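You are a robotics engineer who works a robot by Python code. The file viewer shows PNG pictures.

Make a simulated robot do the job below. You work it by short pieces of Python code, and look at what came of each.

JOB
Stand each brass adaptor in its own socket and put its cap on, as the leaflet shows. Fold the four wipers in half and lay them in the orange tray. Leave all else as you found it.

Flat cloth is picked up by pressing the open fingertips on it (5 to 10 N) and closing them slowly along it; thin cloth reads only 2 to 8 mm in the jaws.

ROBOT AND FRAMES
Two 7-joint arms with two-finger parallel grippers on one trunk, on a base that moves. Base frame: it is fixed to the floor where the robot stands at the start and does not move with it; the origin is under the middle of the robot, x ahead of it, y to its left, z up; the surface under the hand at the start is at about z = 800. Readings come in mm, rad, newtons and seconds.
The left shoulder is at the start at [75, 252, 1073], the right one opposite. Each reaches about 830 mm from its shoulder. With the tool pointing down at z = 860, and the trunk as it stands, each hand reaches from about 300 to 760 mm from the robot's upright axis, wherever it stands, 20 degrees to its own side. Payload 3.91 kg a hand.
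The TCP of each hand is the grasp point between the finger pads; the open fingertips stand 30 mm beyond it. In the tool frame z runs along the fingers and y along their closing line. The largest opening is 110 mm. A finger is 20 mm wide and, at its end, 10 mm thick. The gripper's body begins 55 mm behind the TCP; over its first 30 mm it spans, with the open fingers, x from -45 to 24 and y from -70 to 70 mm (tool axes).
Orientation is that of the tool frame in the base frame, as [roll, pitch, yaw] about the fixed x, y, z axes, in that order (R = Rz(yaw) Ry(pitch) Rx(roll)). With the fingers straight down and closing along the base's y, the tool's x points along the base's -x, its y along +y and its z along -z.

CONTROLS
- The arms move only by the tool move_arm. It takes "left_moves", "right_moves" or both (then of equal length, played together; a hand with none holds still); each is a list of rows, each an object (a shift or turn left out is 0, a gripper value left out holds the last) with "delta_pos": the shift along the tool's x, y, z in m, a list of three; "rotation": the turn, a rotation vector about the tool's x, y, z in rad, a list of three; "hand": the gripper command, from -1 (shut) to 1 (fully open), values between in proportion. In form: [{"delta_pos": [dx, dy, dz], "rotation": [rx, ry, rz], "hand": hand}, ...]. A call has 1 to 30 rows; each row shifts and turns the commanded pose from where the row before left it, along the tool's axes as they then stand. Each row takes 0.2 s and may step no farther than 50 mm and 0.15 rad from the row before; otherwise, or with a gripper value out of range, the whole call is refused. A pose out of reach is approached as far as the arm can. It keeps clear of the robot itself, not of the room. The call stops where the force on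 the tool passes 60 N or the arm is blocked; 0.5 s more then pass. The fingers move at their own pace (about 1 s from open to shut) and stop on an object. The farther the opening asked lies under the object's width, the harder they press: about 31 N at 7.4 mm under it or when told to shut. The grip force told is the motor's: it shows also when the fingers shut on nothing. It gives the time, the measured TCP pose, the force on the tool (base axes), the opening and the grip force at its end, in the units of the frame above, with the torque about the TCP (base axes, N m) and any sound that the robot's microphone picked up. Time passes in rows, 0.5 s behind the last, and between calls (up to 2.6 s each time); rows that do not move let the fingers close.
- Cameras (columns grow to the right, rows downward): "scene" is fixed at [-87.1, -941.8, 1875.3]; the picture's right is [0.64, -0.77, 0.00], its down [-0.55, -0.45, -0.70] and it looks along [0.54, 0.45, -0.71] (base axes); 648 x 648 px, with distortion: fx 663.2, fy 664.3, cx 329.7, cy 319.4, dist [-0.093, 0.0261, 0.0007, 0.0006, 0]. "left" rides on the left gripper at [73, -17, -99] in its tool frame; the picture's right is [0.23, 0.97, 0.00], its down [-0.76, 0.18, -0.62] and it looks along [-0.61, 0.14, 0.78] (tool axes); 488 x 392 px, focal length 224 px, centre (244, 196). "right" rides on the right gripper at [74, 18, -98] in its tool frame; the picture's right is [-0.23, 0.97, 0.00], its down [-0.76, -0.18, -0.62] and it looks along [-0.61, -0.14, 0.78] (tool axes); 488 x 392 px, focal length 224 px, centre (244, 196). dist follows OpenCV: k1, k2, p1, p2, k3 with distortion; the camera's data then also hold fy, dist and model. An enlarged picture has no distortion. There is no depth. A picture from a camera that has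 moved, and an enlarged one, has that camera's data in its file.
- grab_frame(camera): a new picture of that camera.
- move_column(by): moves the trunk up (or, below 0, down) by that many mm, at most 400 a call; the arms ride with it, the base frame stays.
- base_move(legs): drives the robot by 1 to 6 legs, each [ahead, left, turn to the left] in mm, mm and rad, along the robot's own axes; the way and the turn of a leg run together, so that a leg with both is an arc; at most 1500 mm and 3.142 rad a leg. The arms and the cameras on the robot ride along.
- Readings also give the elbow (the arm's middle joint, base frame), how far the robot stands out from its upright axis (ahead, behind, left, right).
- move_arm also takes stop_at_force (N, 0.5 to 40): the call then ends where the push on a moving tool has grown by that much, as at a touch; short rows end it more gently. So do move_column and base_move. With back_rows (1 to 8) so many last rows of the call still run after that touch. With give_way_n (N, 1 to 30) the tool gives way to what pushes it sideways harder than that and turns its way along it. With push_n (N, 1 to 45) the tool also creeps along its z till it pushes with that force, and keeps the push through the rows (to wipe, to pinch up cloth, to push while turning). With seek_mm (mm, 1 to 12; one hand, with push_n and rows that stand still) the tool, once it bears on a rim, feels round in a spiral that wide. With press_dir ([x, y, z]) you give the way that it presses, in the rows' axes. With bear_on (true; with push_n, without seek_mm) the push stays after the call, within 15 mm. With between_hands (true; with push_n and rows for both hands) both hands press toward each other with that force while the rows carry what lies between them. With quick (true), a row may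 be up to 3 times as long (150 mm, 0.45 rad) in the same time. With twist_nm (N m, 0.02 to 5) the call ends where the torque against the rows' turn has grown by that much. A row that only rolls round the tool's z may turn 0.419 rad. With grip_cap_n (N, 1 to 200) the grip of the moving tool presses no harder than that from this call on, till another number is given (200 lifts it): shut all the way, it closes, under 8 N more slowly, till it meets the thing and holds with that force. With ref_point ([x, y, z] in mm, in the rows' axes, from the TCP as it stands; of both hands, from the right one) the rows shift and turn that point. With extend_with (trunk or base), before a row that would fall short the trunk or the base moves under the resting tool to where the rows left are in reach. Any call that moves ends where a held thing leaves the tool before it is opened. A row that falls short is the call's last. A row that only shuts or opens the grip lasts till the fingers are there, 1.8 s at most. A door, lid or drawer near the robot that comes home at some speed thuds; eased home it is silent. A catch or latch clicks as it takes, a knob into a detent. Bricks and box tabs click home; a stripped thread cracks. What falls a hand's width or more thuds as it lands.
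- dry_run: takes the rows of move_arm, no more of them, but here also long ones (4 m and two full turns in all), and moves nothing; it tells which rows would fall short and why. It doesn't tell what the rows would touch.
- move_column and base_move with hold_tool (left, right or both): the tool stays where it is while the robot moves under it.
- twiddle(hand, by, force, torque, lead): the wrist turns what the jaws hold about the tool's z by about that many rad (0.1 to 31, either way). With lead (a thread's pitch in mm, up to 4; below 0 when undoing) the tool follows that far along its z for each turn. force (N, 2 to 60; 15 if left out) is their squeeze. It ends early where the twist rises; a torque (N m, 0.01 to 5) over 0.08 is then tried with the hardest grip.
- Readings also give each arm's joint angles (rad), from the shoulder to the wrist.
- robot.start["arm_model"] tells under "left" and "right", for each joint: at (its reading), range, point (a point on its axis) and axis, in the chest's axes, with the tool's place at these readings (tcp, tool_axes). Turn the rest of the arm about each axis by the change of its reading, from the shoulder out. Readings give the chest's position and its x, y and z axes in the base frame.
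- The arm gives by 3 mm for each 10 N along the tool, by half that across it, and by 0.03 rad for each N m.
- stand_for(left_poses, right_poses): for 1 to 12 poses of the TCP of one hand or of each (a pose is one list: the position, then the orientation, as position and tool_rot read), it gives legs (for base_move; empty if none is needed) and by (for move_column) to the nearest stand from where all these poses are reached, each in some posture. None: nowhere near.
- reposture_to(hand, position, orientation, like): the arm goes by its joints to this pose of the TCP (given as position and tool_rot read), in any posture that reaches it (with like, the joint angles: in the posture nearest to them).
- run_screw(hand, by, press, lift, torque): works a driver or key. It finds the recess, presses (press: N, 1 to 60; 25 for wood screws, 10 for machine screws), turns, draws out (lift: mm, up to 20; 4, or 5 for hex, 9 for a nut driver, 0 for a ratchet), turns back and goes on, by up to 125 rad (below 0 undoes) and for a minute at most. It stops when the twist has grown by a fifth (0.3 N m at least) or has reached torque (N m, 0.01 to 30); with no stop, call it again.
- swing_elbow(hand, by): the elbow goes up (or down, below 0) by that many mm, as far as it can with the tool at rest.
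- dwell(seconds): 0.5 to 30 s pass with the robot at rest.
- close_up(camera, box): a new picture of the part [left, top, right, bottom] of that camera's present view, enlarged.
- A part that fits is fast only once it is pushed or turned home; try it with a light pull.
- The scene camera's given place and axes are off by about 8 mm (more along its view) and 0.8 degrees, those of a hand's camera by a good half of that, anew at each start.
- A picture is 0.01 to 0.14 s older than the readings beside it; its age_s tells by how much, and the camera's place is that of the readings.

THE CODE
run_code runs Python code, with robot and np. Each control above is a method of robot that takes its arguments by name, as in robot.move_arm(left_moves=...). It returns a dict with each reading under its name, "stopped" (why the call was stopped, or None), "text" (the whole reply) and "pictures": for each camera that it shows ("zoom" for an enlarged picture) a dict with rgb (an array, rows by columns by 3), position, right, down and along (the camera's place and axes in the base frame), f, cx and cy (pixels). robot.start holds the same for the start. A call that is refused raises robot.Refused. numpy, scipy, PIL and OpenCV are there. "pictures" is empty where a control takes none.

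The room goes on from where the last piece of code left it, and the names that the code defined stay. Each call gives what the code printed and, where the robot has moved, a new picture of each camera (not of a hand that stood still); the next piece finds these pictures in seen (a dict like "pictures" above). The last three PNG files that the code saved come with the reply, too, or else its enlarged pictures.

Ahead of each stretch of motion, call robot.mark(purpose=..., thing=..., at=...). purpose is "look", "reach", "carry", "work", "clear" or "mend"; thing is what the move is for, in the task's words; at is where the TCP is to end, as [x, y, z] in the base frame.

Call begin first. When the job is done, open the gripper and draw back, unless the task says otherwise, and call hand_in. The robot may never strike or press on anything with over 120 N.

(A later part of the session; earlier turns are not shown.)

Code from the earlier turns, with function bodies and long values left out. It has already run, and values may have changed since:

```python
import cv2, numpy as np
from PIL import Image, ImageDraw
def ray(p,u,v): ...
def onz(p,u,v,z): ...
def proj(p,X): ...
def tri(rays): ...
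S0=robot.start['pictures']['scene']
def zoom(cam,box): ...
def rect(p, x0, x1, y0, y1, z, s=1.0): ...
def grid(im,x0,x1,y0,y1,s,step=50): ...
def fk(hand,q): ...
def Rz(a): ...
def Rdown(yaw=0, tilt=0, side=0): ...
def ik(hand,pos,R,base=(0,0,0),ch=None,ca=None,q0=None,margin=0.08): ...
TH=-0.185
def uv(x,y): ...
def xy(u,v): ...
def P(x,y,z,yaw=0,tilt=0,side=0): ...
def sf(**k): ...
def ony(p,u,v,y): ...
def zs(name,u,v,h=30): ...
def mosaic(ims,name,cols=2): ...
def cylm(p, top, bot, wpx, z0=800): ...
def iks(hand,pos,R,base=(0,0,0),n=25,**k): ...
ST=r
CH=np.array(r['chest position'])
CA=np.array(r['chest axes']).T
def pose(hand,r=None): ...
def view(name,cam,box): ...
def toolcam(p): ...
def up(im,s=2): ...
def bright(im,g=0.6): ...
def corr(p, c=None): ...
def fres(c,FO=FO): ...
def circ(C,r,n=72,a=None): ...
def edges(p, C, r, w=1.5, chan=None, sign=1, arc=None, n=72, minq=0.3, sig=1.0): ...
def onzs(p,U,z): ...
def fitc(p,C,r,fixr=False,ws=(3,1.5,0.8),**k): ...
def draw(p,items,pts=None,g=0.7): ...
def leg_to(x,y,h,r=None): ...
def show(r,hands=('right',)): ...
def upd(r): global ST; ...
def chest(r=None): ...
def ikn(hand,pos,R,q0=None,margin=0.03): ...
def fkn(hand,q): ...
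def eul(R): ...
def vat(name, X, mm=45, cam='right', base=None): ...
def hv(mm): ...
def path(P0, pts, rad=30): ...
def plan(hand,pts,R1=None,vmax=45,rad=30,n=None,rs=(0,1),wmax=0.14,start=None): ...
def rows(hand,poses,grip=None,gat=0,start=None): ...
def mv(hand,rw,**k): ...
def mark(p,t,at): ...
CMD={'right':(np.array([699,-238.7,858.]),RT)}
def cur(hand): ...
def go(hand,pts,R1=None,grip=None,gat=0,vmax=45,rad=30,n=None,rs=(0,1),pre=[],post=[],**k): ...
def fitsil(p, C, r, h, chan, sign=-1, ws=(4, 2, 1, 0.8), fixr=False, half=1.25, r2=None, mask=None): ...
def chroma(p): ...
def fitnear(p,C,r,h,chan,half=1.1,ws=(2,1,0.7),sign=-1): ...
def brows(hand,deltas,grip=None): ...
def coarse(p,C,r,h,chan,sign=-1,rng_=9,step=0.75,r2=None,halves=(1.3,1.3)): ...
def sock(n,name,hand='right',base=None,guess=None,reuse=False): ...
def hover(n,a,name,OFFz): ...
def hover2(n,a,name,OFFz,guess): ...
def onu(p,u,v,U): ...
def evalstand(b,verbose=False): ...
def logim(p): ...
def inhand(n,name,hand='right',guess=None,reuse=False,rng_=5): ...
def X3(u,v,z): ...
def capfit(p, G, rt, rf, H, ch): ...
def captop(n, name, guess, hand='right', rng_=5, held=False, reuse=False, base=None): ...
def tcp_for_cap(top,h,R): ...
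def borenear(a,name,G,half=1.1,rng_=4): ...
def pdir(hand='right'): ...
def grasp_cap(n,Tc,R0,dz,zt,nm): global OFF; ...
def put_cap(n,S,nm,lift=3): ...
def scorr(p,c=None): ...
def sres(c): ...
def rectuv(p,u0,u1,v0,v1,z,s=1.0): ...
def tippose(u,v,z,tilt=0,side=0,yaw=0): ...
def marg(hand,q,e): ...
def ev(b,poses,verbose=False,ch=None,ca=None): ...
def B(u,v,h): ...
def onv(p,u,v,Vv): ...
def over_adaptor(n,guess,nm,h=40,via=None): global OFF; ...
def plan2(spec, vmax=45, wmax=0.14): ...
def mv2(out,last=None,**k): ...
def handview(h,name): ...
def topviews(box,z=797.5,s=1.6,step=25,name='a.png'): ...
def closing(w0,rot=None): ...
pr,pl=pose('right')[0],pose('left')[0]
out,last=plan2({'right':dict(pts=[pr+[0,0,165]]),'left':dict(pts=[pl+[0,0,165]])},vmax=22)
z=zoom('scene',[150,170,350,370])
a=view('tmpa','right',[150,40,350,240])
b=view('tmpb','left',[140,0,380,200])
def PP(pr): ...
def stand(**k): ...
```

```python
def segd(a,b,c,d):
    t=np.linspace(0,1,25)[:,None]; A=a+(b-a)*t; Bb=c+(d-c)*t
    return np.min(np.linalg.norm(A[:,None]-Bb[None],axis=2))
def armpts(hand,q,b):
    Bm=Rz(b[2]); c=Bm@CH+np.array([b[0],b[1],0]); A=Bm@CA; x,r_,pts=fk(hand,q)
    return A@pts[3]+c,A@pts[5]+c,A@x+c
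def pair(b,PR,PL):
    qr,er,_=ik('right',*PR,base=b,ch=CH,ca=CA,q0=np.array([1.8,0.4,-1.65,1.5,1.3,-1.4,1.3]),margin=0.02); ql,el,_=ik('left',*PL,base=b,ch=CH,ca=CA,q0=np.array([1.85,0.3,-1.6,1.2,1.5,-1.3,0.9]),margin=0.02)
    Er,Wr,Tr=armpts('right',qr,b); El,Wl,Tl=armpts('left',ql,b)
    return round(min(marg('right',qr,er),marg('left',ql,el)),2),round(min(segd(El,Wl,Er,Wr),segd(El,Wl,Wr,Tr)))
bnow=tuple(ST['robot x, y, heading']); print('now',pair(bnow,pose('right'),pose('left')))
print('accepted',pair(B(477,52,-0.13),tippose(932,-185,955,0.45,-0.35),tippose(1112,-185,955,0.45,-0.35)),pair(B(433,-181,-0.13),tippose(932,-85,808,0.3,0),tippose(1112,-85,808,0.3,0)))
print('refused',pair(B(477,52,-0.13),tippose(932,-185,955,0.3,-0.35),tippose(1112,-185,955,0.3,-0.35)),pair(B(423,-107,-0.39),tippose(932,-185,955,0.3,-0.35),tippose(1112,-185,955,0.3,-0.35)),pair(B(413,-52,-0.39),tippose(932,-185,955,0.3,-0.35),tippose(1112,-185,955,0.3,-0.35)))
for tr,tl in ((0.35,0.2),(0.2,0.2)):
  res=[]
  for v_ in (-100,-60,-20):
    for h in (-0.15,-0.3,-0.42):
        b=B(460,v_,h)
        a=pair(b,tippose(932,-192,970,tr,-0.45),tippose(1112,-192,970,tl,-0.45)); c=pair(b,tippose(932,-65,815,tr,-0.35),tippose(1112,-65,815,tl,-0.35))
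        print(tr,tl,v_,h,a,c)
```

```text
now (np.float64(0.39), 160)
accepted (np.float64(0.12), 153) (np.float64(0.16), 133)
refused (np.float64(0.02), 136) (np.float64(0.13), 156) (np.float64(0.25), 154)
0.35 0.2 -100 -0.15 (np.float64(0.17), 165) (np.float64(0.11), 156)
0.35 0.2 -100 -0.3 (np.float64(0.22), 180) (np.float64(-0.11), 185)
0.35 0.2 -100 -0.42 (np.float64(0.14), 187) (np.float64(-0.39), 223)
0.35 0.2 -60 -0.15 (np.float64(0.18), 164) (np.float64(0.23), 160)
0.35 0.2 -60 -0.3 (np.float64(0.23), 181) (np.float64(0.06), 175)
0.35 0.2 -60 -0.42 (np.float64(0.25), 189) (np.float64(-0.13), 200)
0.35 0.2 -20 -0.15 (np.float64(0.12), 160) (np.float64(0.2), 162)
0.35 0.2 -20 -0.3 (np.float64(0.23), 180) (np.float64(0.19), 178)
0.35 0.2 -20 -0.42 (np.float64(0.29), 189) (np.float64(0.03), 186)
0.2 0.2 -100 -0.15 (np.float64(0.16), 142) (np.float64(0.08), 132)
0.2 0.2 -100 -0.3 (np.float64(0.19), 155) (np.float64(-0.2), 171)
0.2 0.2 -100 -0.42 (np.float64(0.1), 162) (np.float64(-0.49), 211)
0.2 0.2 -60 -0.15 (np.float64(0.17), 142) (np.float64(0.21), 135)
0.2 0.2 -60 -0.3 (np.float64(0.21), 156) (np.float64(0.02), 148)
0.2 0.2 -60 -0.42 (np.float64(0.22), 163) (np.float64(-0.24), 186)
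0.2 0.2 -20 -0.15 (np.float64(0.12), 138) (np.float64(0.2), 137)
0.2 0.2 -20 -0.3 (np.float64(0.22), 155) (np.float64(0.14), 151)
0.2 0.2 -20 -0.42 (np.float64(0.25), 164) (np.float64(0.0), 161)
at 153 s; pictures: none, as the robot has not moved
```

```python
def tips():
    o={}
    for h in('right','left'):
        p,R=pose(h); t=p+30*R[:,2]; o[h]=np.r_[uv(*t[:2]),t[2]]
    return o
def cstate(s):
    # s=(uc,vc,z,ang,tiltR,tiltL,side,sep,dzL)
    uc,vc,z,ang,tr,tl,sd,sep,dz=s; d=np.array([np.cos(ang),np.sin(ang)])*sep/2
    return {'right':tippose(uc-d[0],vc-d[1],z,tr,sd,ang),'left':tippose(uc+d[0],vc+d[1],z+dz,tl,sd,ang)}
def cnow():
    t=tips(); d=t['left']-t['right']; ang=np.arctan2(d[1],d[0]); tl=[];sd=[]
    for h in('right','left'):
        z=Rz(-(TH+ang))@pose(h)[1][:,2]; sd.append(np.arcsin(z[1])); tl.append(np.arctan2(z[0],-z[2]))
    c=(t['left']+t['right'])/2
    return np.array([c[0],c[1],t['right'][2],ang,tl[0],tl[1],np.mean(sd),np.hypot(d[0],d[1]),d[2]])
def cplan(states,vmax=35,wmax=0.1,rad=30,grip=None,gat=0,N=None):
    s0=cnow(); W=np.array([1,1,1,100,100,100,100,1,1.])
    D=path(s0*W,[np.array(s)*W for s in states],rad); L=np.r_[0,np.cumsum(np.linalg.norm(np.diff(D,axis=0),axis=1))]
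    n=N or 2
    while True:
        w=np.minimum(1,np.minimum((np.arange(n)+0.8)/2.3,(n-np.arange(n)-0.3)/2.6)); f=np.cumsum(w)/w.sum()
        S_=[np.array([np.interp(a*L[-1],L,D[:,k]) for k in range(9)])/W for a in f]; PS=[cstate(s) for s in S_]
        out={h+'_moves':rows(h,[p[h] for p in PS],grip,gat,start=pose(h)) for h in('right','left')}
        ms=max(np.linalg.norm(r_['delta_pos']) for v in out.values() for r_ in v)*1000; mr=max(np.linalg.norm(r_['rotation']) for v in out.values() for r_ in v)
        if N or (ms<=vmax and mr<=wmax) or n>=30: return out
        n+=1
def before_base(s,Bt):
    bx,by,bh=ST['robot x, y, heading']; dh=Bt[2]-bh; c=Rz(-dh)[:2,:2]@(xy(s[0],s[1])-np.array(Bt[:2]))+[bx,by]
    s=np.array(s,float); s[:2]=uv(*c); s[3]-=dh; return s
BT=B(460,-20,-0.28)
print(cnow())
SA=np.array([1022,-150,978,0,0.35,0.2,-0.4,178,2])
sp=before_base(SA,BT); print(sp)
out=cplan([sp]); print(len(out['right_moves']),robot.dry_run(**out)['text'])
```

```text
[636.369 104.365 961.001  -0.013   0.002  -0.     -0.004 179.912   4.399]
[821.272 128.737 978.      0.414   0.35    0.2    -0.4   178.      2.   ]
9 every row is in reach
at 153 s; pictures: scene
```

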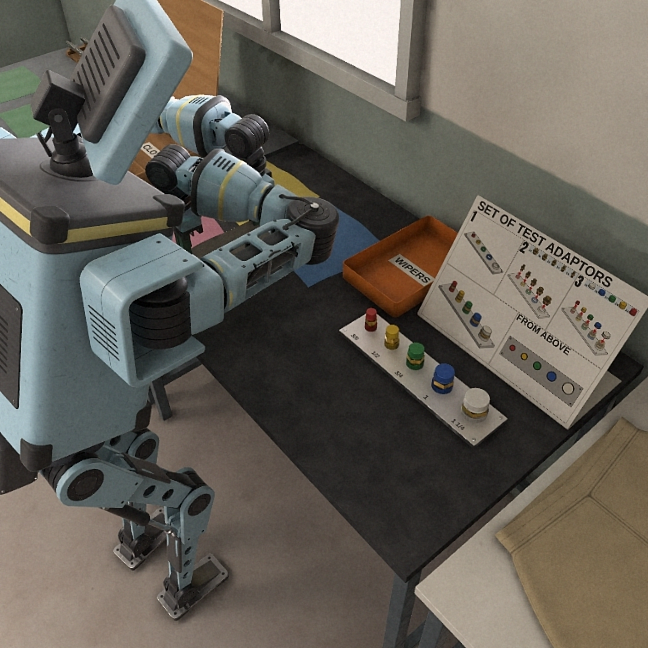

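```python
mark('carry','white wiper',cstate(SA)['right'][0])
r=mv2(out); print(cnow())
z=zoom('scene',[180,130,400,350]); Image.fromarray(bright(z['rgb'],0.8)).save('c.png')
for h in('right','left'): print(h,uv(*ST[h+'_elbow'][:2]),ST[h+'_elbow'][2])
```

```text
t=154.9 stopped=None
 right p=[733.1, -35.5, 1004.5] rot=[-2.74, 0.347, -2.913] F=[2.1, 0.6, -0.3] T=[-0.01, 0.05, 0.0] open=2.5 grip=13.2 q=[ 2.11  0.02 -1.75  1.67  1.29 -1.71  1.42]
 left p=[909.4, 5.2, 1007.1] rot=[-2.742, 0.204, -2.915] F=[-2.8, -0.1, 0.4] T=[-0.03, -0.03, -0.01] open=2.3 grip=14.4 q=[ 1.87  0.36 -1.41  1.24  1.44 -1.22  1.1 ]
 left joints allow a turn about the tool's z of: [4.014, -1.92] | right joints allow a turn about the tool's z of: [1.571, -4.363]
[821.579 128.464 978.533   0.412   0.348   0.204  -0.4   177.122   1.504]
right [ 667.585 -158.708] 1222.0
left [581.984 406.897] 1153.9
at 155 s; pictures: scene, right, left, c.png
```

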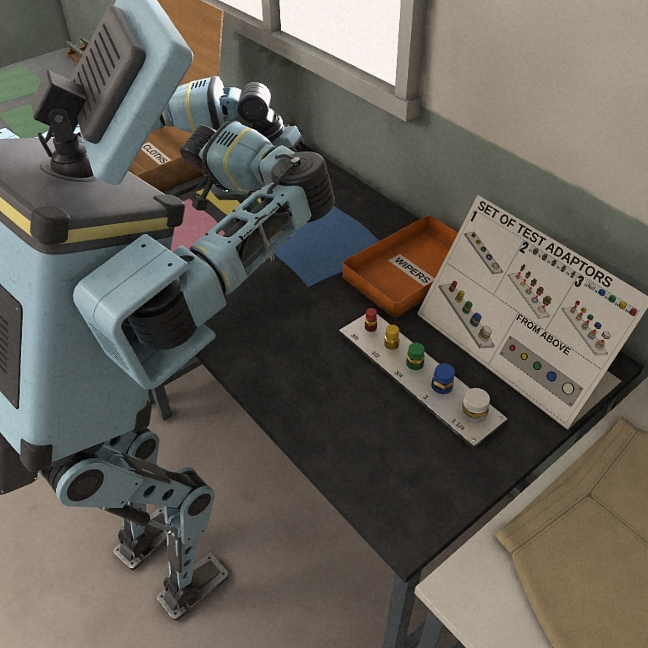

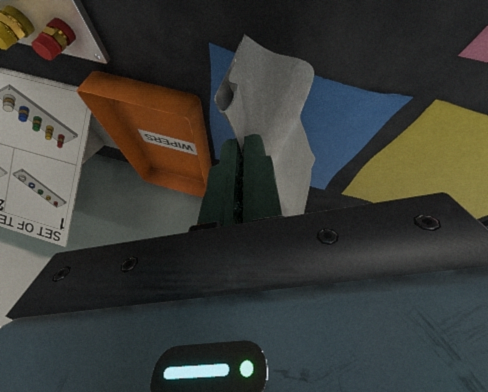

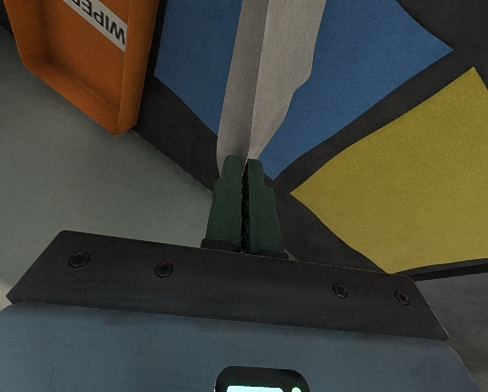

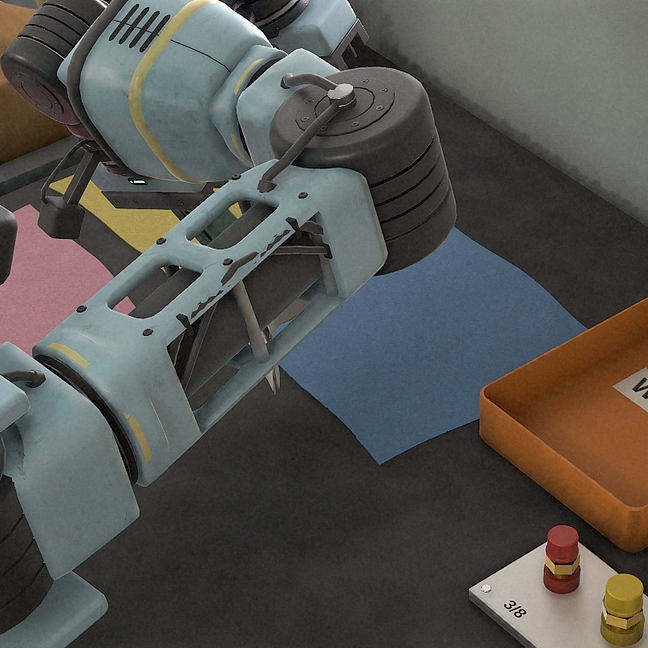

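```python
r=upd(robot.base_move(legs=[leg_to(*BT)])); show(r,('right','left')); print(r['robot x, y, heading'],uv(*r['robot x, y, heading'][:2])); print(cnow())
z=zoom('scene',[300,150,480,330]); Image.fromarray(bright(z['rgb'],0.8)).save('c.png')
```

```text
t=157.6 stopped=None
 right p=[884.2, -309.1, 1003.8] rot=[-2.742, 0.347, 2.946] F=[1.8, -0.3, -0.4] T=[-0.01, 0.02, 0.03] open=2.5 grip=14.0 q=[ 2.11  0.02 -1.75  1.67  1.29 -1.71  1.42]
 left p=[1061.6, -345.1, 1007.2] rot=[-2.744, 0.206, 2.944] F=[-2.7, 1.2, 0.6] T=[-0.04, -0.04, 0.03] open=2.3 grip=14.7 q=[ 1.87  0.36 -1.41  1.24  1.44 -1.22  1.1 ]
[453.3, -106.3, -0.474] [465.119 -21.103]
[1023.86  -154.285  977.811   -0.015    0.349    0.207   -0.398  177.252    2.314]
at 158 s; pictures: scene, right, left, c.png
```

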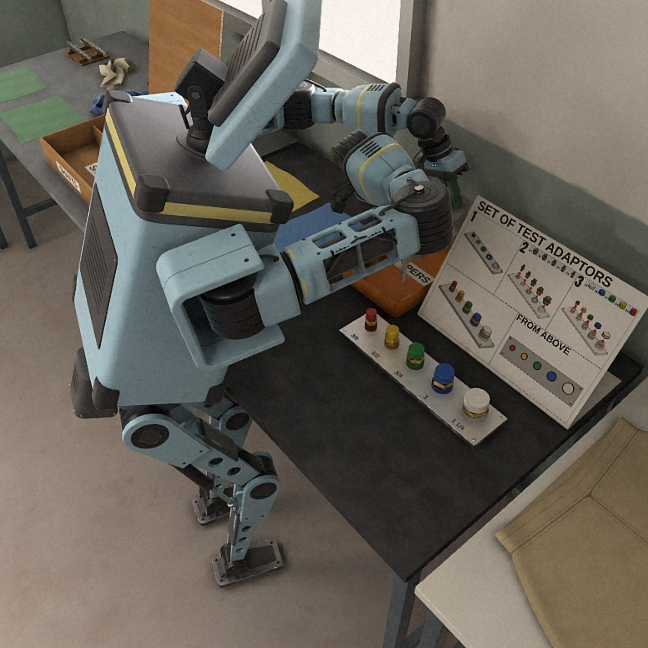

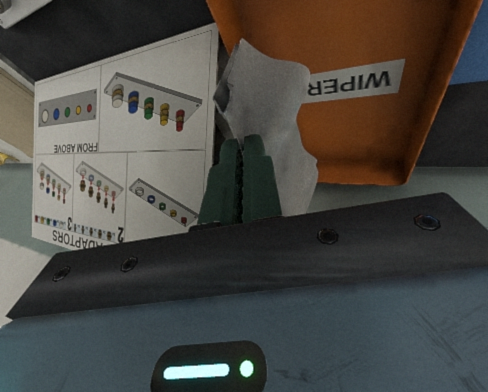

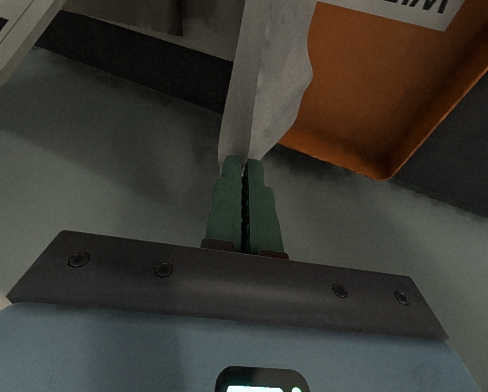

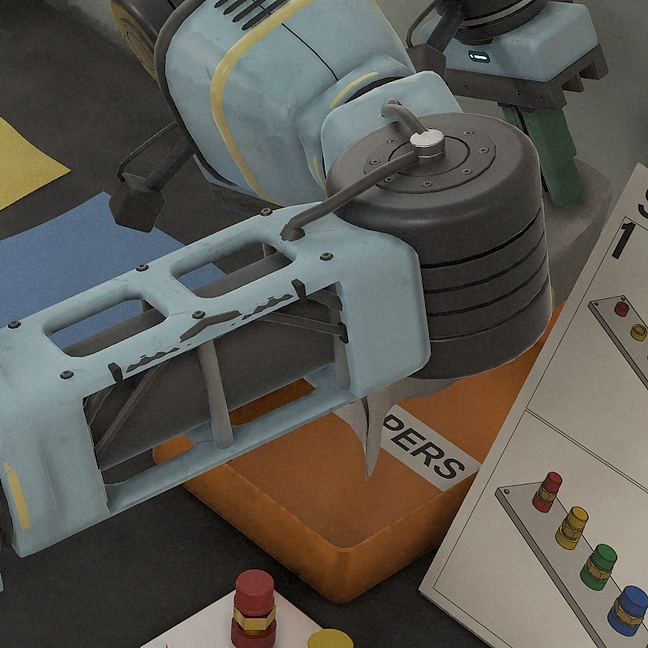

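```python
pr_=handview('right','r50'); pl_=handview('left','l50')
X,e=tri([ray(scorr(z),365,482),ray(pr_,243,39)]); print('corner',uv(*X[:2]),X[2],e)
X,e=tri([ray(scorr(S0),478,195),ray(pr_,203,240)]); print('leaflet?',uv(*X[:2]),X[2],e)
X,e=tri([ray(scorr(S0),418,316),ray(pr_,218,22)]); print('leaflet foot',uv(*X[:2]),X[2],e)
topviews((850,1220,-270,30),z=842,s=1.7,step=50,name='b.png')
a=view('tmpa','right',[170,10,370,230]); b=view('tmpb','left',[150,0,390,200]); mosaic([up(bright(a['rgb']),1.3),up(bright(b['rgb']),1.3)],'a.png')
```

```text
corner [ 921.877 -185.027] 864.562509886202 [1.8131385908540558, 1.8131385908540874]
leaflet? [1072.437 -238.255] 1031.9158005830898 [27.675851965547707, 27.67585196554769]
leaflet foot [ 927.427 -238.843] 799.1540700323688 [2.205501170233708, 2.2055011702339273]
at 160 s; pictures: b.png, a.png
```

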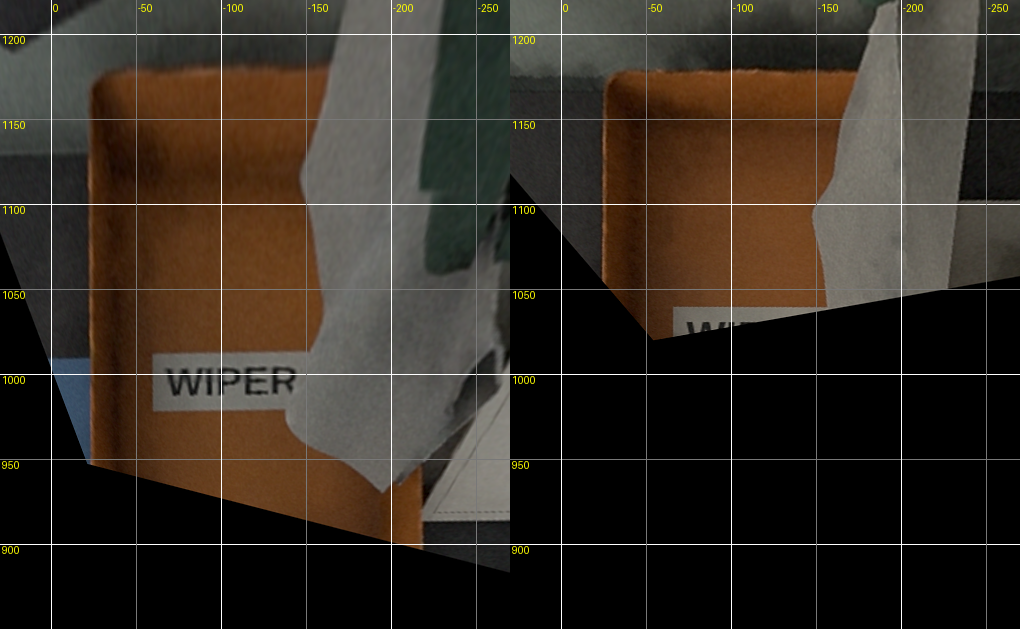

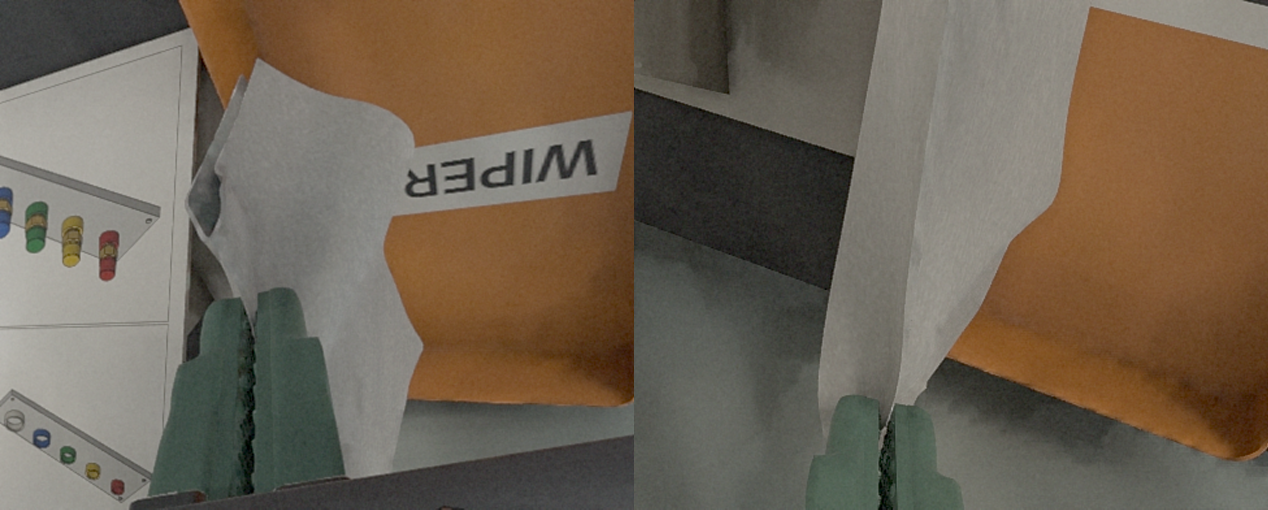

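```python
S1=[1022,-171,955,0,0.25,0.17,-0.43,176,2]; S2=[1022,-194,929,0,0.2,0.15,-0.45,176.5,2]
S3=[1022,-165,906,0,0.2,0.15,-0.43,177,2]; S4=[1022,-62,816,0,0.2,0.15,-0.35,177,2]
out=cplan([S1,S2,S3,S4],vmax=16,rad=15); print(len(out['right_moves']),robot.dry_run(**out)['text'])
bnow=tuple(ST['robot x, y, heading'])
for s_ in (S1,S2,S4): c=cstate(s_); print(pair(bnow,c['right'],c['left']))
```

```text
17 every row is in reach
(np.float64(0.24), 166)
(np.float64(0.21), 158)
(np.float64(0.15), 156)
at 160 s; pictures: scene
```

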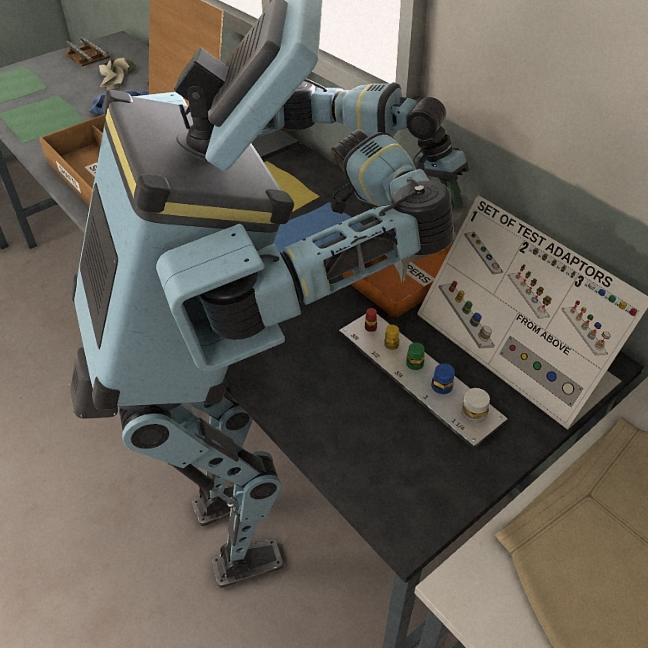

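```python
mark('carry','white wiper',cstate(S4)['right'][0])
r=mv2(cplan([S1,S2],vmax=16,rad=15)); print(cnow())
z=zoom('scene',[330,180,480,330]); Image.fromarray(bright(z['rgb'],0.8)).save('c.png')
```

```text
t=162.0 stopped=None
 right p=[879.9, -349.1, 955.3] rot=[-2.689, 0.202, 2.957] F=[0.2, -0.1, -0.1] T=[0.03, 0.04, 0.01] open=2.5 grip=13.9 q=[ 2.03  0.07 -1.81  1.6   1.3  -1.7   1.29]
 left p=[1054.7, -382.2, 958.0] rot=[-2.69, 0.15, 2.96] F=[-1.3, 0.7, -0.1] T=[-0.06, -0.14, 0.07] open=2.3 grip=14.5 q=[ 1.78  0.25 -1.39  1.08  1.44 -1.13  1.05]
 left joints allow a turn about the tool's z of: [4.014, -1.92] | right joints allow a turn about the tool's z of: [1.745, -4.189]
[1022.803 -194.577  928.869   -0.002    0.203    0.153   -0.451  176.566    2.441]
at 162 s; pictures: scene, right, left, c.png
```

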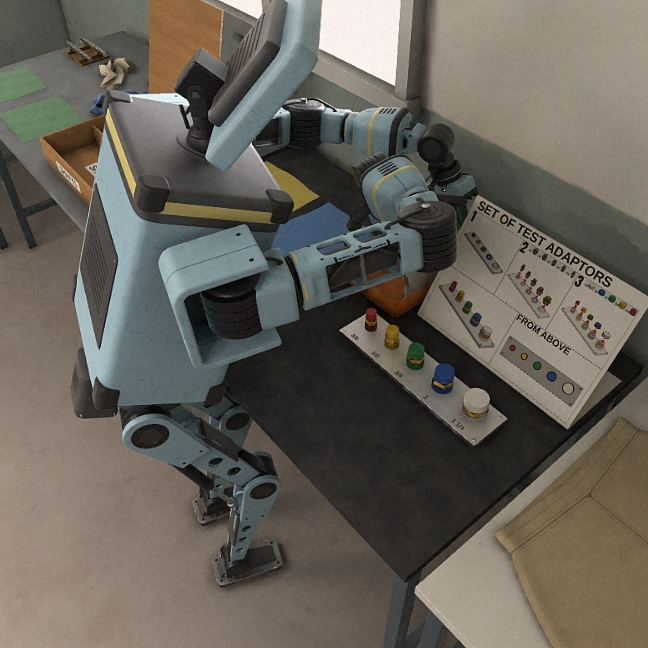

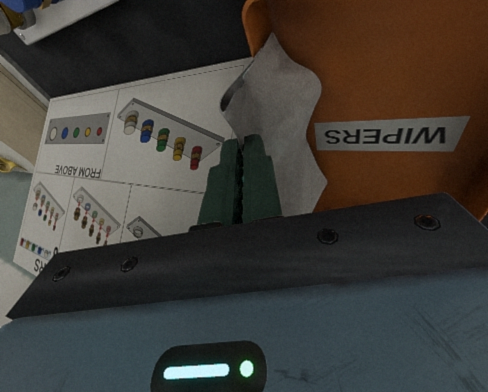

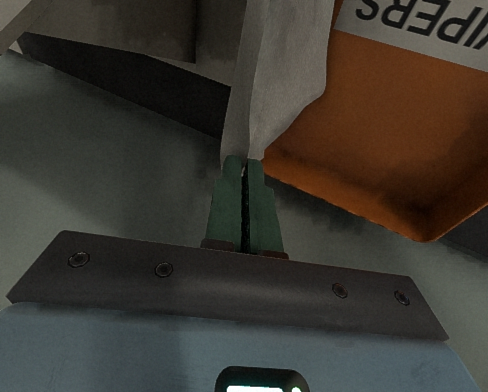

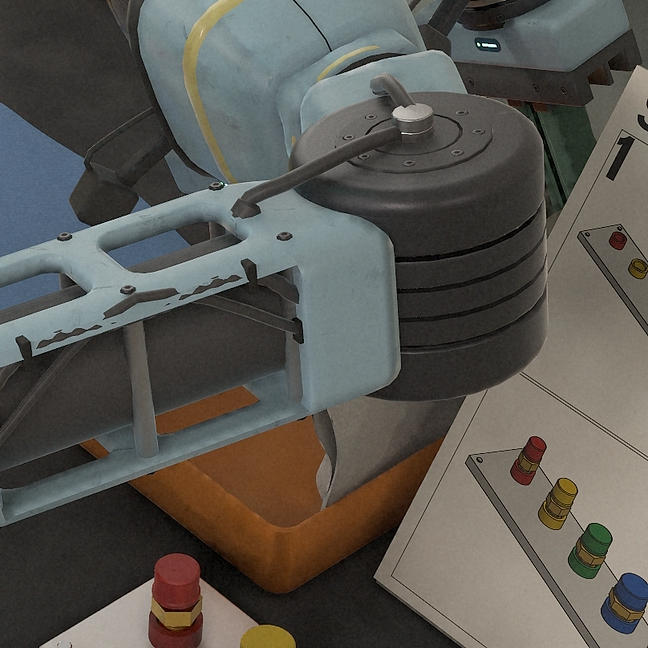

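```python
r=mv2(cplan([S3,S4],vmax=14,rad=15)); print(cnow())
z=zoom('scene',[330,180,480,330]); Image.fromarray(bright(z['rgb'],0.8)).save('c.png')
topviews((850,1220,-270,30),z=801,s=1.7,step=50,name='b.png')
```

```text
t=165.7 stopped=None
 right p=[902.1, -220.8, 843.6] rot=[-2.798, 0.197, 2.957] F=[0.4, -0.2, 0.2] T=[0.03, 0.04, 0.02] open=2.5 grip=13.4 q=[ 1.78 -0.28 -1.89  1.22  1.21 -1.54  1.33]
 left p=[1078.4, -253.3, 846.0] rot=[-2.791, 0.15, 2.955] F=[-1.1, 0.6, 0.4] T=[-0.06, -0.1, 0.05] open=2.3 grip=14.7 q=[ 1.61  0.54 -1.46  1.28  1.36 -1.04  0.99]
 left joints allow a turn about the tool's z of: [4.014, -2.094] | right joints allow a turn about the tool's z of: [1.745, -1.571]
[1021.821  -61.059  815.9      0.002    0.197    0.149   -0.347  177.931    2.241]
at 166 s; pictures: scene, right, left, c.png, b.png
```

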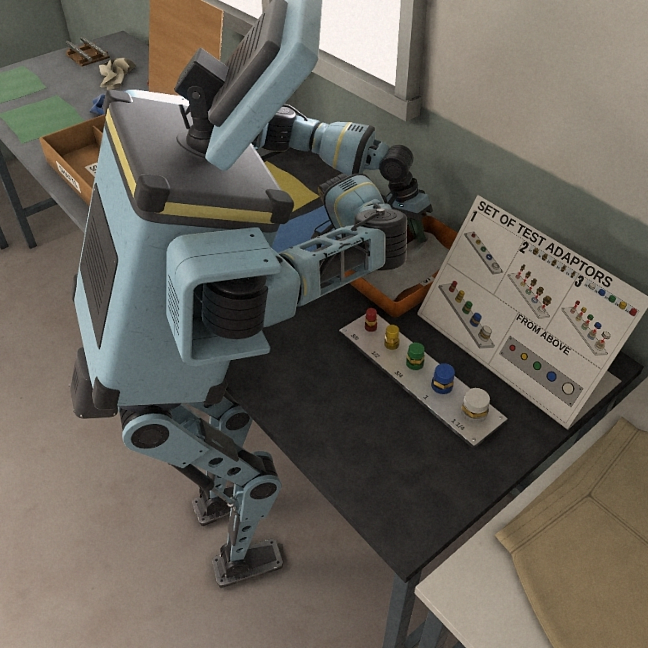

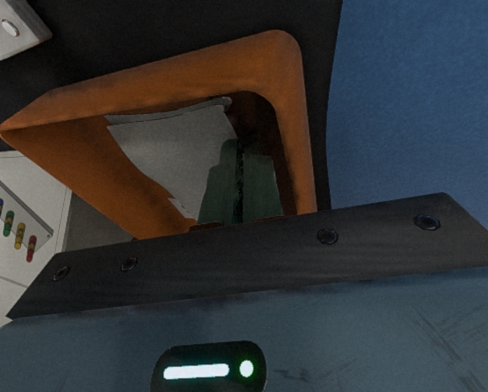

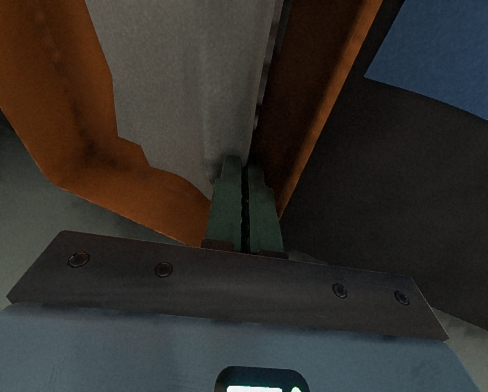

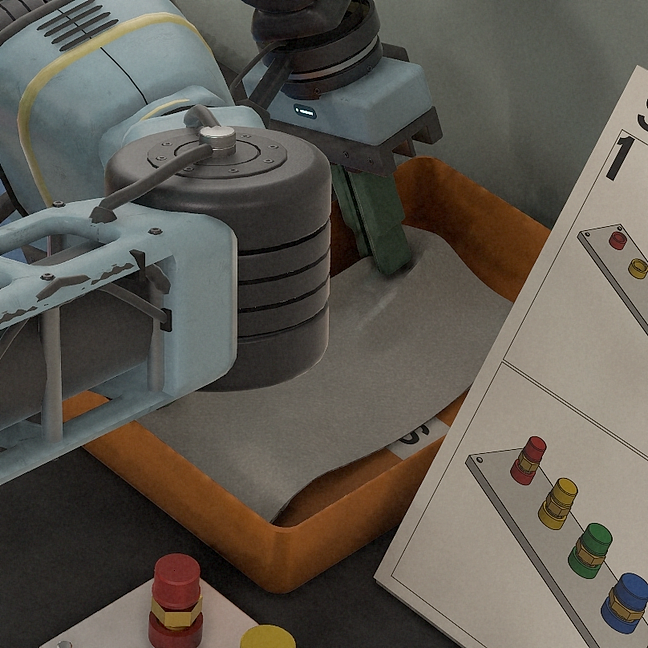

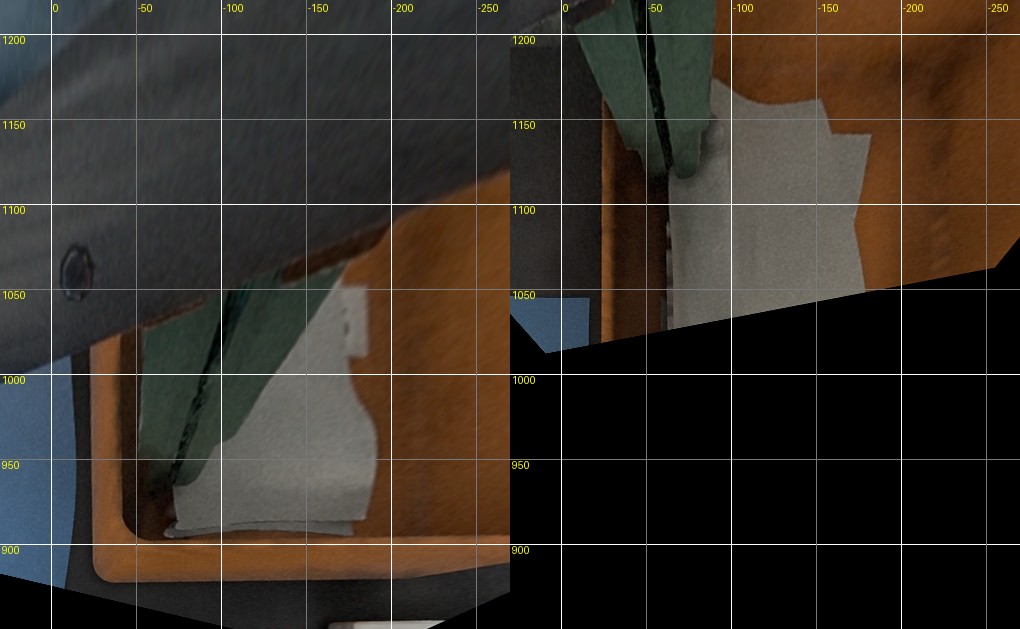

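```python
mark('clear','white wiper',cstate([1010,-45,960,0,0.1,0.1,-0.1,178,2])['right'][0])
r=mv2({'right_moves':[{'hand':hv(15)}],'left_moves':[{'hand':hv(15)}]})
s=cnow(); a=s.copy(); a[1]+=10; a[2]+=50; a[0]-=5
b=np.array([1005,-45,945,0,0.1,0.1,-0.1,178,2])
out=cplan([a,b],vmax=30,rad=25,grip=50,gat=4); print(robot.dry_run(**out)['text'])
r=mv2(out)
z=zoom('scene',[330,180,480,330]); Image.fromarray(bright(z['rgb'],0.8)).save('c.png')
topviews((850,1220,-270,30),z=801,s=1.7,step=50,name='b.png')
```

```text
t=166.2 stopped=None
 right p=[902.3, -221.8, 843.8] rot=[-2.798, 0.199, 2.957] F=[0.2, -0.1, 0.3] T=[0.02, 0.06, 0.0] open=15.4 grip=0.0 q=[ 1.78 -0.28 -1.89  1.22  1.21 -1.54  1.33]
 left p=[1077.4, -254.7, 847.3] rot=[-2.791, 0.15, 2.955] F=[-0.9, -1.6, 2.7] T=[0.03, -0.07, 0.06] open=14.8 grip=0.0 q=[ 1.61  0.54 -1.46  1.28  1.36 -1.04  0.99]
 left_mean force: [-1.0, -0.54, 1.58] | right_mean force: [0.23, -0.12, 0.2] | left joints allow a turn about the tool's z of: [4.014, -2.094] | right joints allow a turn about the tool's z of: [1.745, -1.571]
every row is in reach
t=168.1 stopped=None
 right p=[889.5, -207.9, 975.0] rot=[-3.037, 0.103, 2.953] F=[-0.1, 0.1, -0.1] T=[0.0, 0.01, 0.0] open=50.4 grip=0.1 q=[ 1.95 -0.12 -1.6   1.45  1.43 -1.62  1.29]
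 left p=[1065.2, -241.2, 975.4] rot=[-3.044, 0.098, 2.955] F=[-0.4, 0.4, 0.1] T=[-0.04, -0.06, 0.01] open=50.4 grip=0.1 q=[ 1.88  0.51 -1.48  1.36  1.44 -1.48  1.14]
 left joints allow a turn about the tool's z of: [4.014, -1.92] | right joints allow a turn about the tool's z of: [1.745, -4.189]
at 168 s; pictures: scene, right, left, c.png, b.png
```

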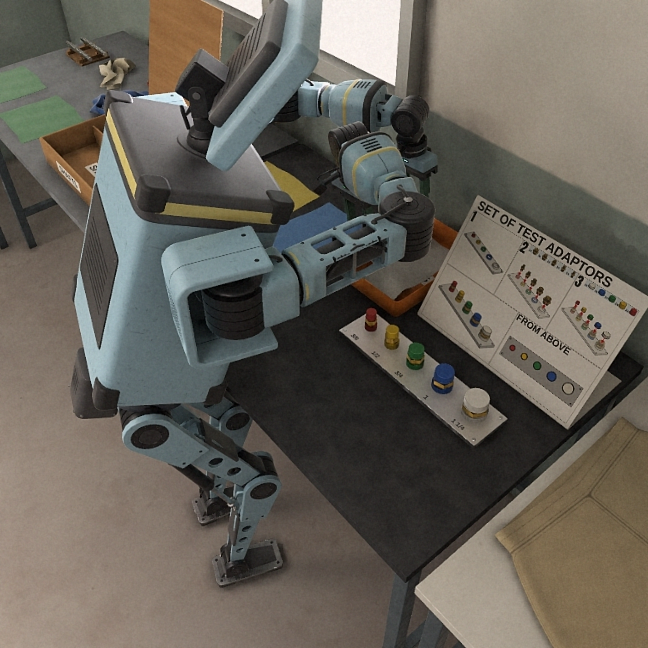

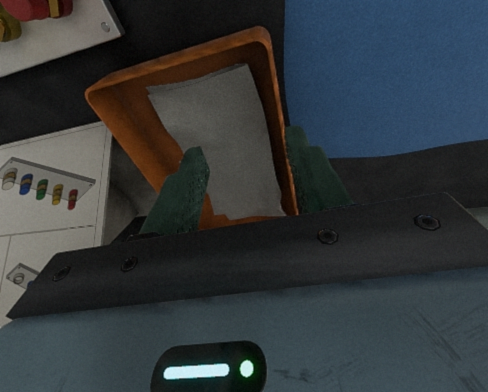

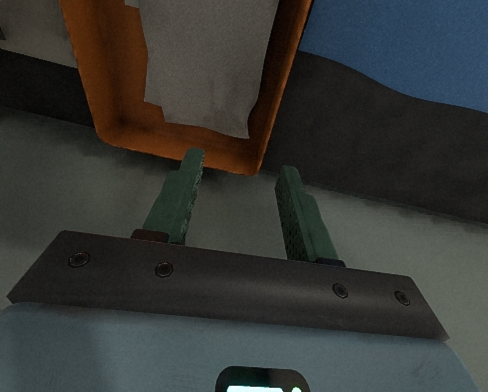

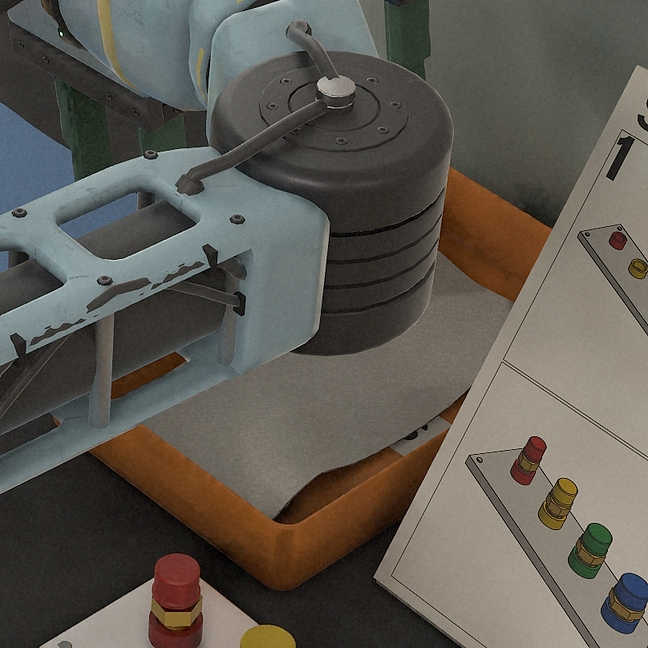

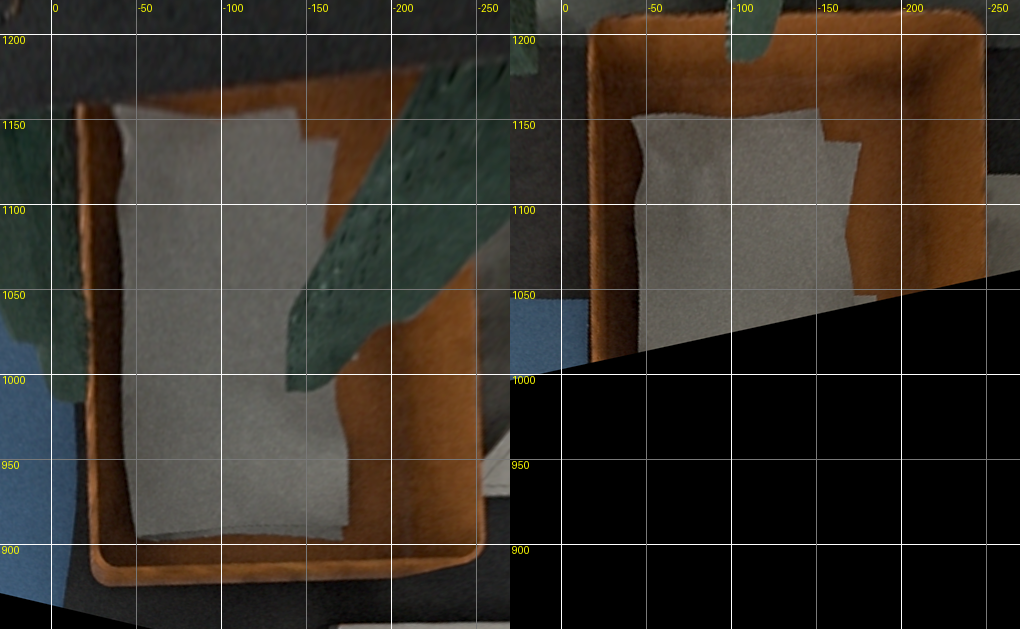

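```python
a=view('tmpa','right',[120,40,300,185]); b=view('tmpb','left',[120,30,280,158]); 
def stretch(im):
    g=im.astype(float); lo_,hi_=np.percentile(g,1),np.percentile(g,99.5); return (255*np.clip((g-lo_)/(hi_-lo_),0,1)).astype(np.uint8)
mosaic([up(stretch(a['rgb']),1.4),up(stretch(b['rgb']),1.4)],'a.png')
a=view('tmpa','right',[130,50,200,106]); b=view('tmpb','left',[130,80,190,128]); mosaic([up(stretch(a['rgb']),1.4),up(stretch(b['rgb']),1.4)],'b.png')
```

```text
at 168 s; pictures: a.png, b.png
```

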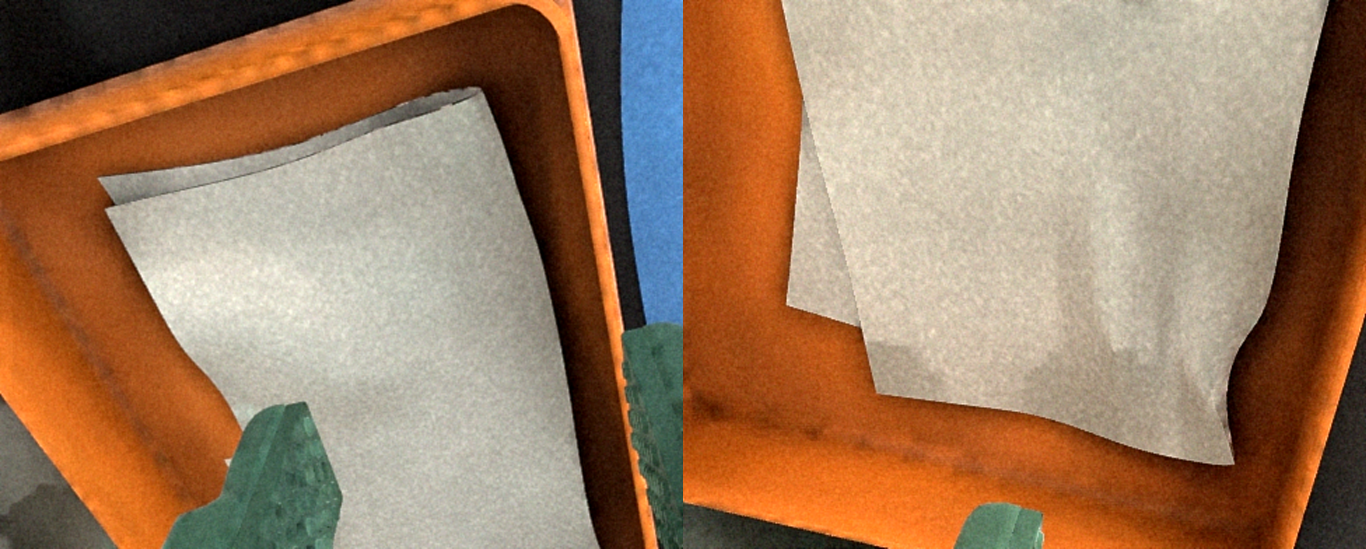

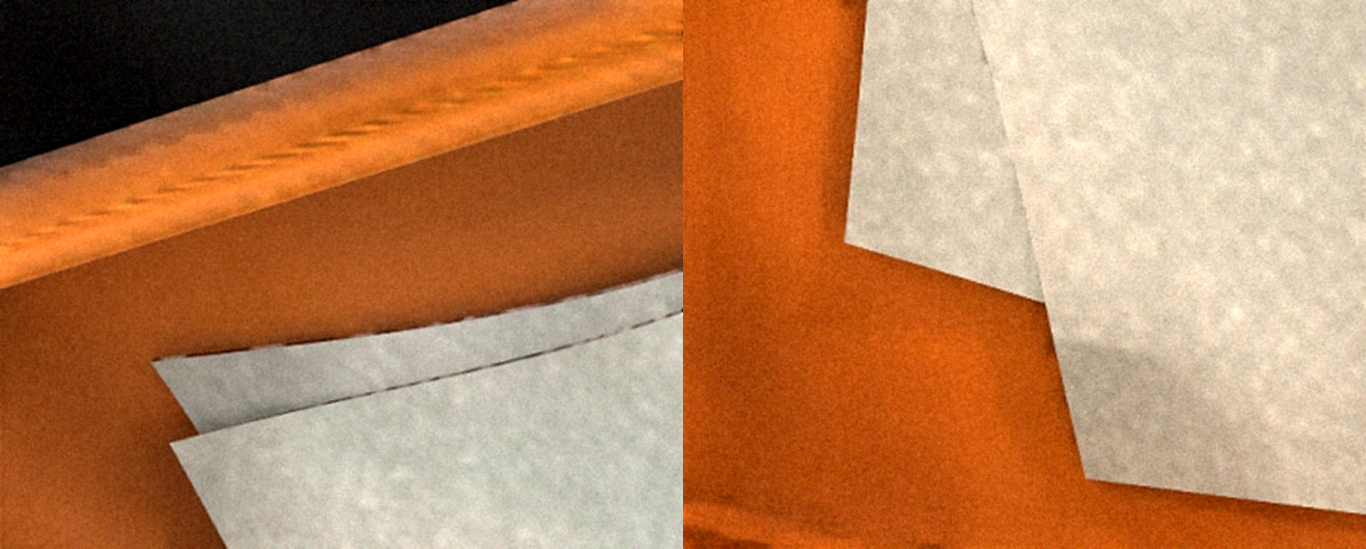

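```python
tp,Rm=tippose(1156,-133,814,0.25,-0.1); up_=tp-Rm[:,2]*60
CMD['left']=None; st=cur('left'); ps=plan('left',[up_,tp],Rm,28,35,None,(0,0.7),start=st); rw=rows('left',ps,0,0,start=st); d=robot.dry_run(left_moves=rw); print(d['text'])
if 'every row' in d['text']:
    mark('mend','white wiper',tp)
    r=mv('left',rw); print(tips())
    p=corr(view('tmpl','left',[120,60,370,260])); q=bright(p['rgb']).copy()
    for u_,v_ in ((1146,-123),(1146,-143),(1157,-151),(1136,-176)):
        x=proj(p,X3(u_,v_,802))[0]; cv2.circle(q,(int(x[0]),int(x[1])),3,(255,0,0),1)
    Image.fromarray(up(q,1.5)).save('a.png')
```

```text
every row is in reach
t=170.3 stopped=None
 left p=[1106.1, -339.4, 842.7] rot=[-3.04, 0.253, 2.96] F=[-0.2, 0.5, 0.6] T=[-0.05, -0.01, -0.01] open=0.0 grip=23.9 q=[ 1.7   0.09 -1.54  0.71  1.24 -1.14  0.96]
 left joints allow a turn about the tool's z of: [3.84, -2.094]
{'right': array([915.816, -43.898, 945.128]), 'left': array([1157.138, -133.162,  813.805])}
at 170 s; pictures: scene, left, a.png
```

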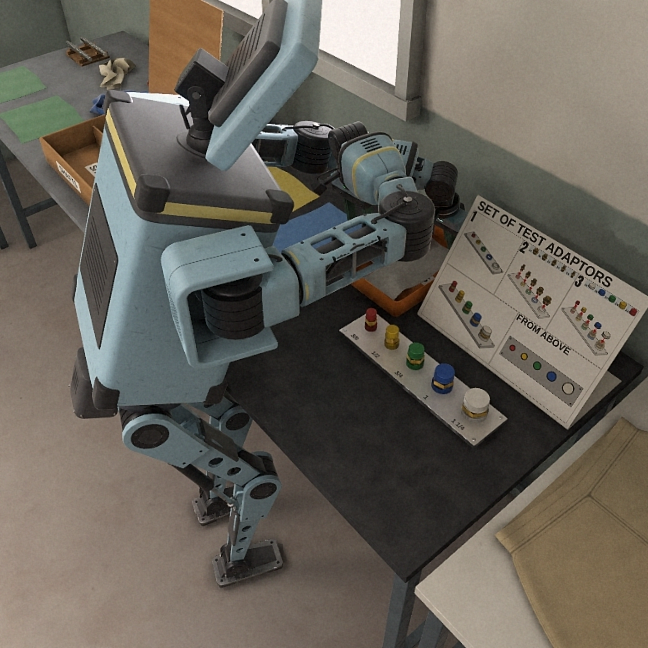

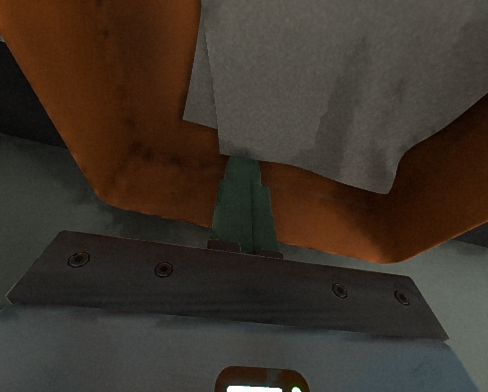

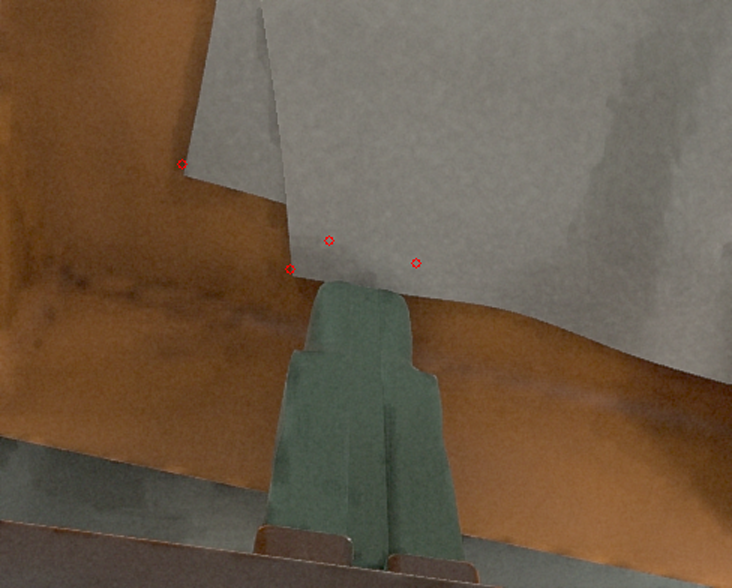

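```python
def duv(du,dv,dz=0): return np.r_[xy(du,dv),dz]
mark('mend','white wiper',pose('left')[0]+duv(-8,-22,-8))
r=mv('left',brows('left',[duv(0.5,0,-3),duv(0,0,-2.5)])+[{}]*3,push_n=3.5,press_dir=pdir('left')); print(tips()['left'])
if r['left_ft_force'][2]>2:
    r=mv('left',brows('left',[duv(-8/7,-22/7)]*7),push_n=3.5,press_dir=pdir('left')); print(tips()['left'])
p=corr(view('tmpl','left',[120,60,370,260])); Image.fromarray(up(stretch(p['rgb']),1.5)).save('a.png')
```

```text
t=171.5 stopped=None
 left p=[1105.7, -339.7, 840.3] rot=[-3.042, 0.255, 2.958] F=[0.0, 0.7, 3.3] T=[0.0, -0.04, 0.0] open=0.0 grip=23.9 q=[ 1.69  0.08 -1.54  0.7   1.24 -1.14  0.96]
 left_mean force: [-0.03, 1.09, 6.08] | right_mean force: [-0.02, -0.08, -0.04] | left joints allow a turn about the tool's z of: [3.84, -2.094]
[1156.853 -133.486  811.414]
t=173.1 stopped=None
 left p=[1100.1, -348.8, 839.0] rot=[-3.042, 0.255, 2.958] F=[-0.1, 1.6, 4.5] T=[-0.04, -0.02, -0.02] open=0.0 grip=24.3 q=[ 1.77  0.04 -1.78  0.66  1.46 -1.05  0.98]
 left hand out of reach, approached as far as the arm can: row 4 (row 4: the arm would meet the robot's body; short by 2.0 mm and 0.0 rad) | left joints allow a turn about the tool's z of: [3.84, 0.0]
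[1153.023 -143.461  810.114]
at 173 s; pictures: scene, left, a.png
```

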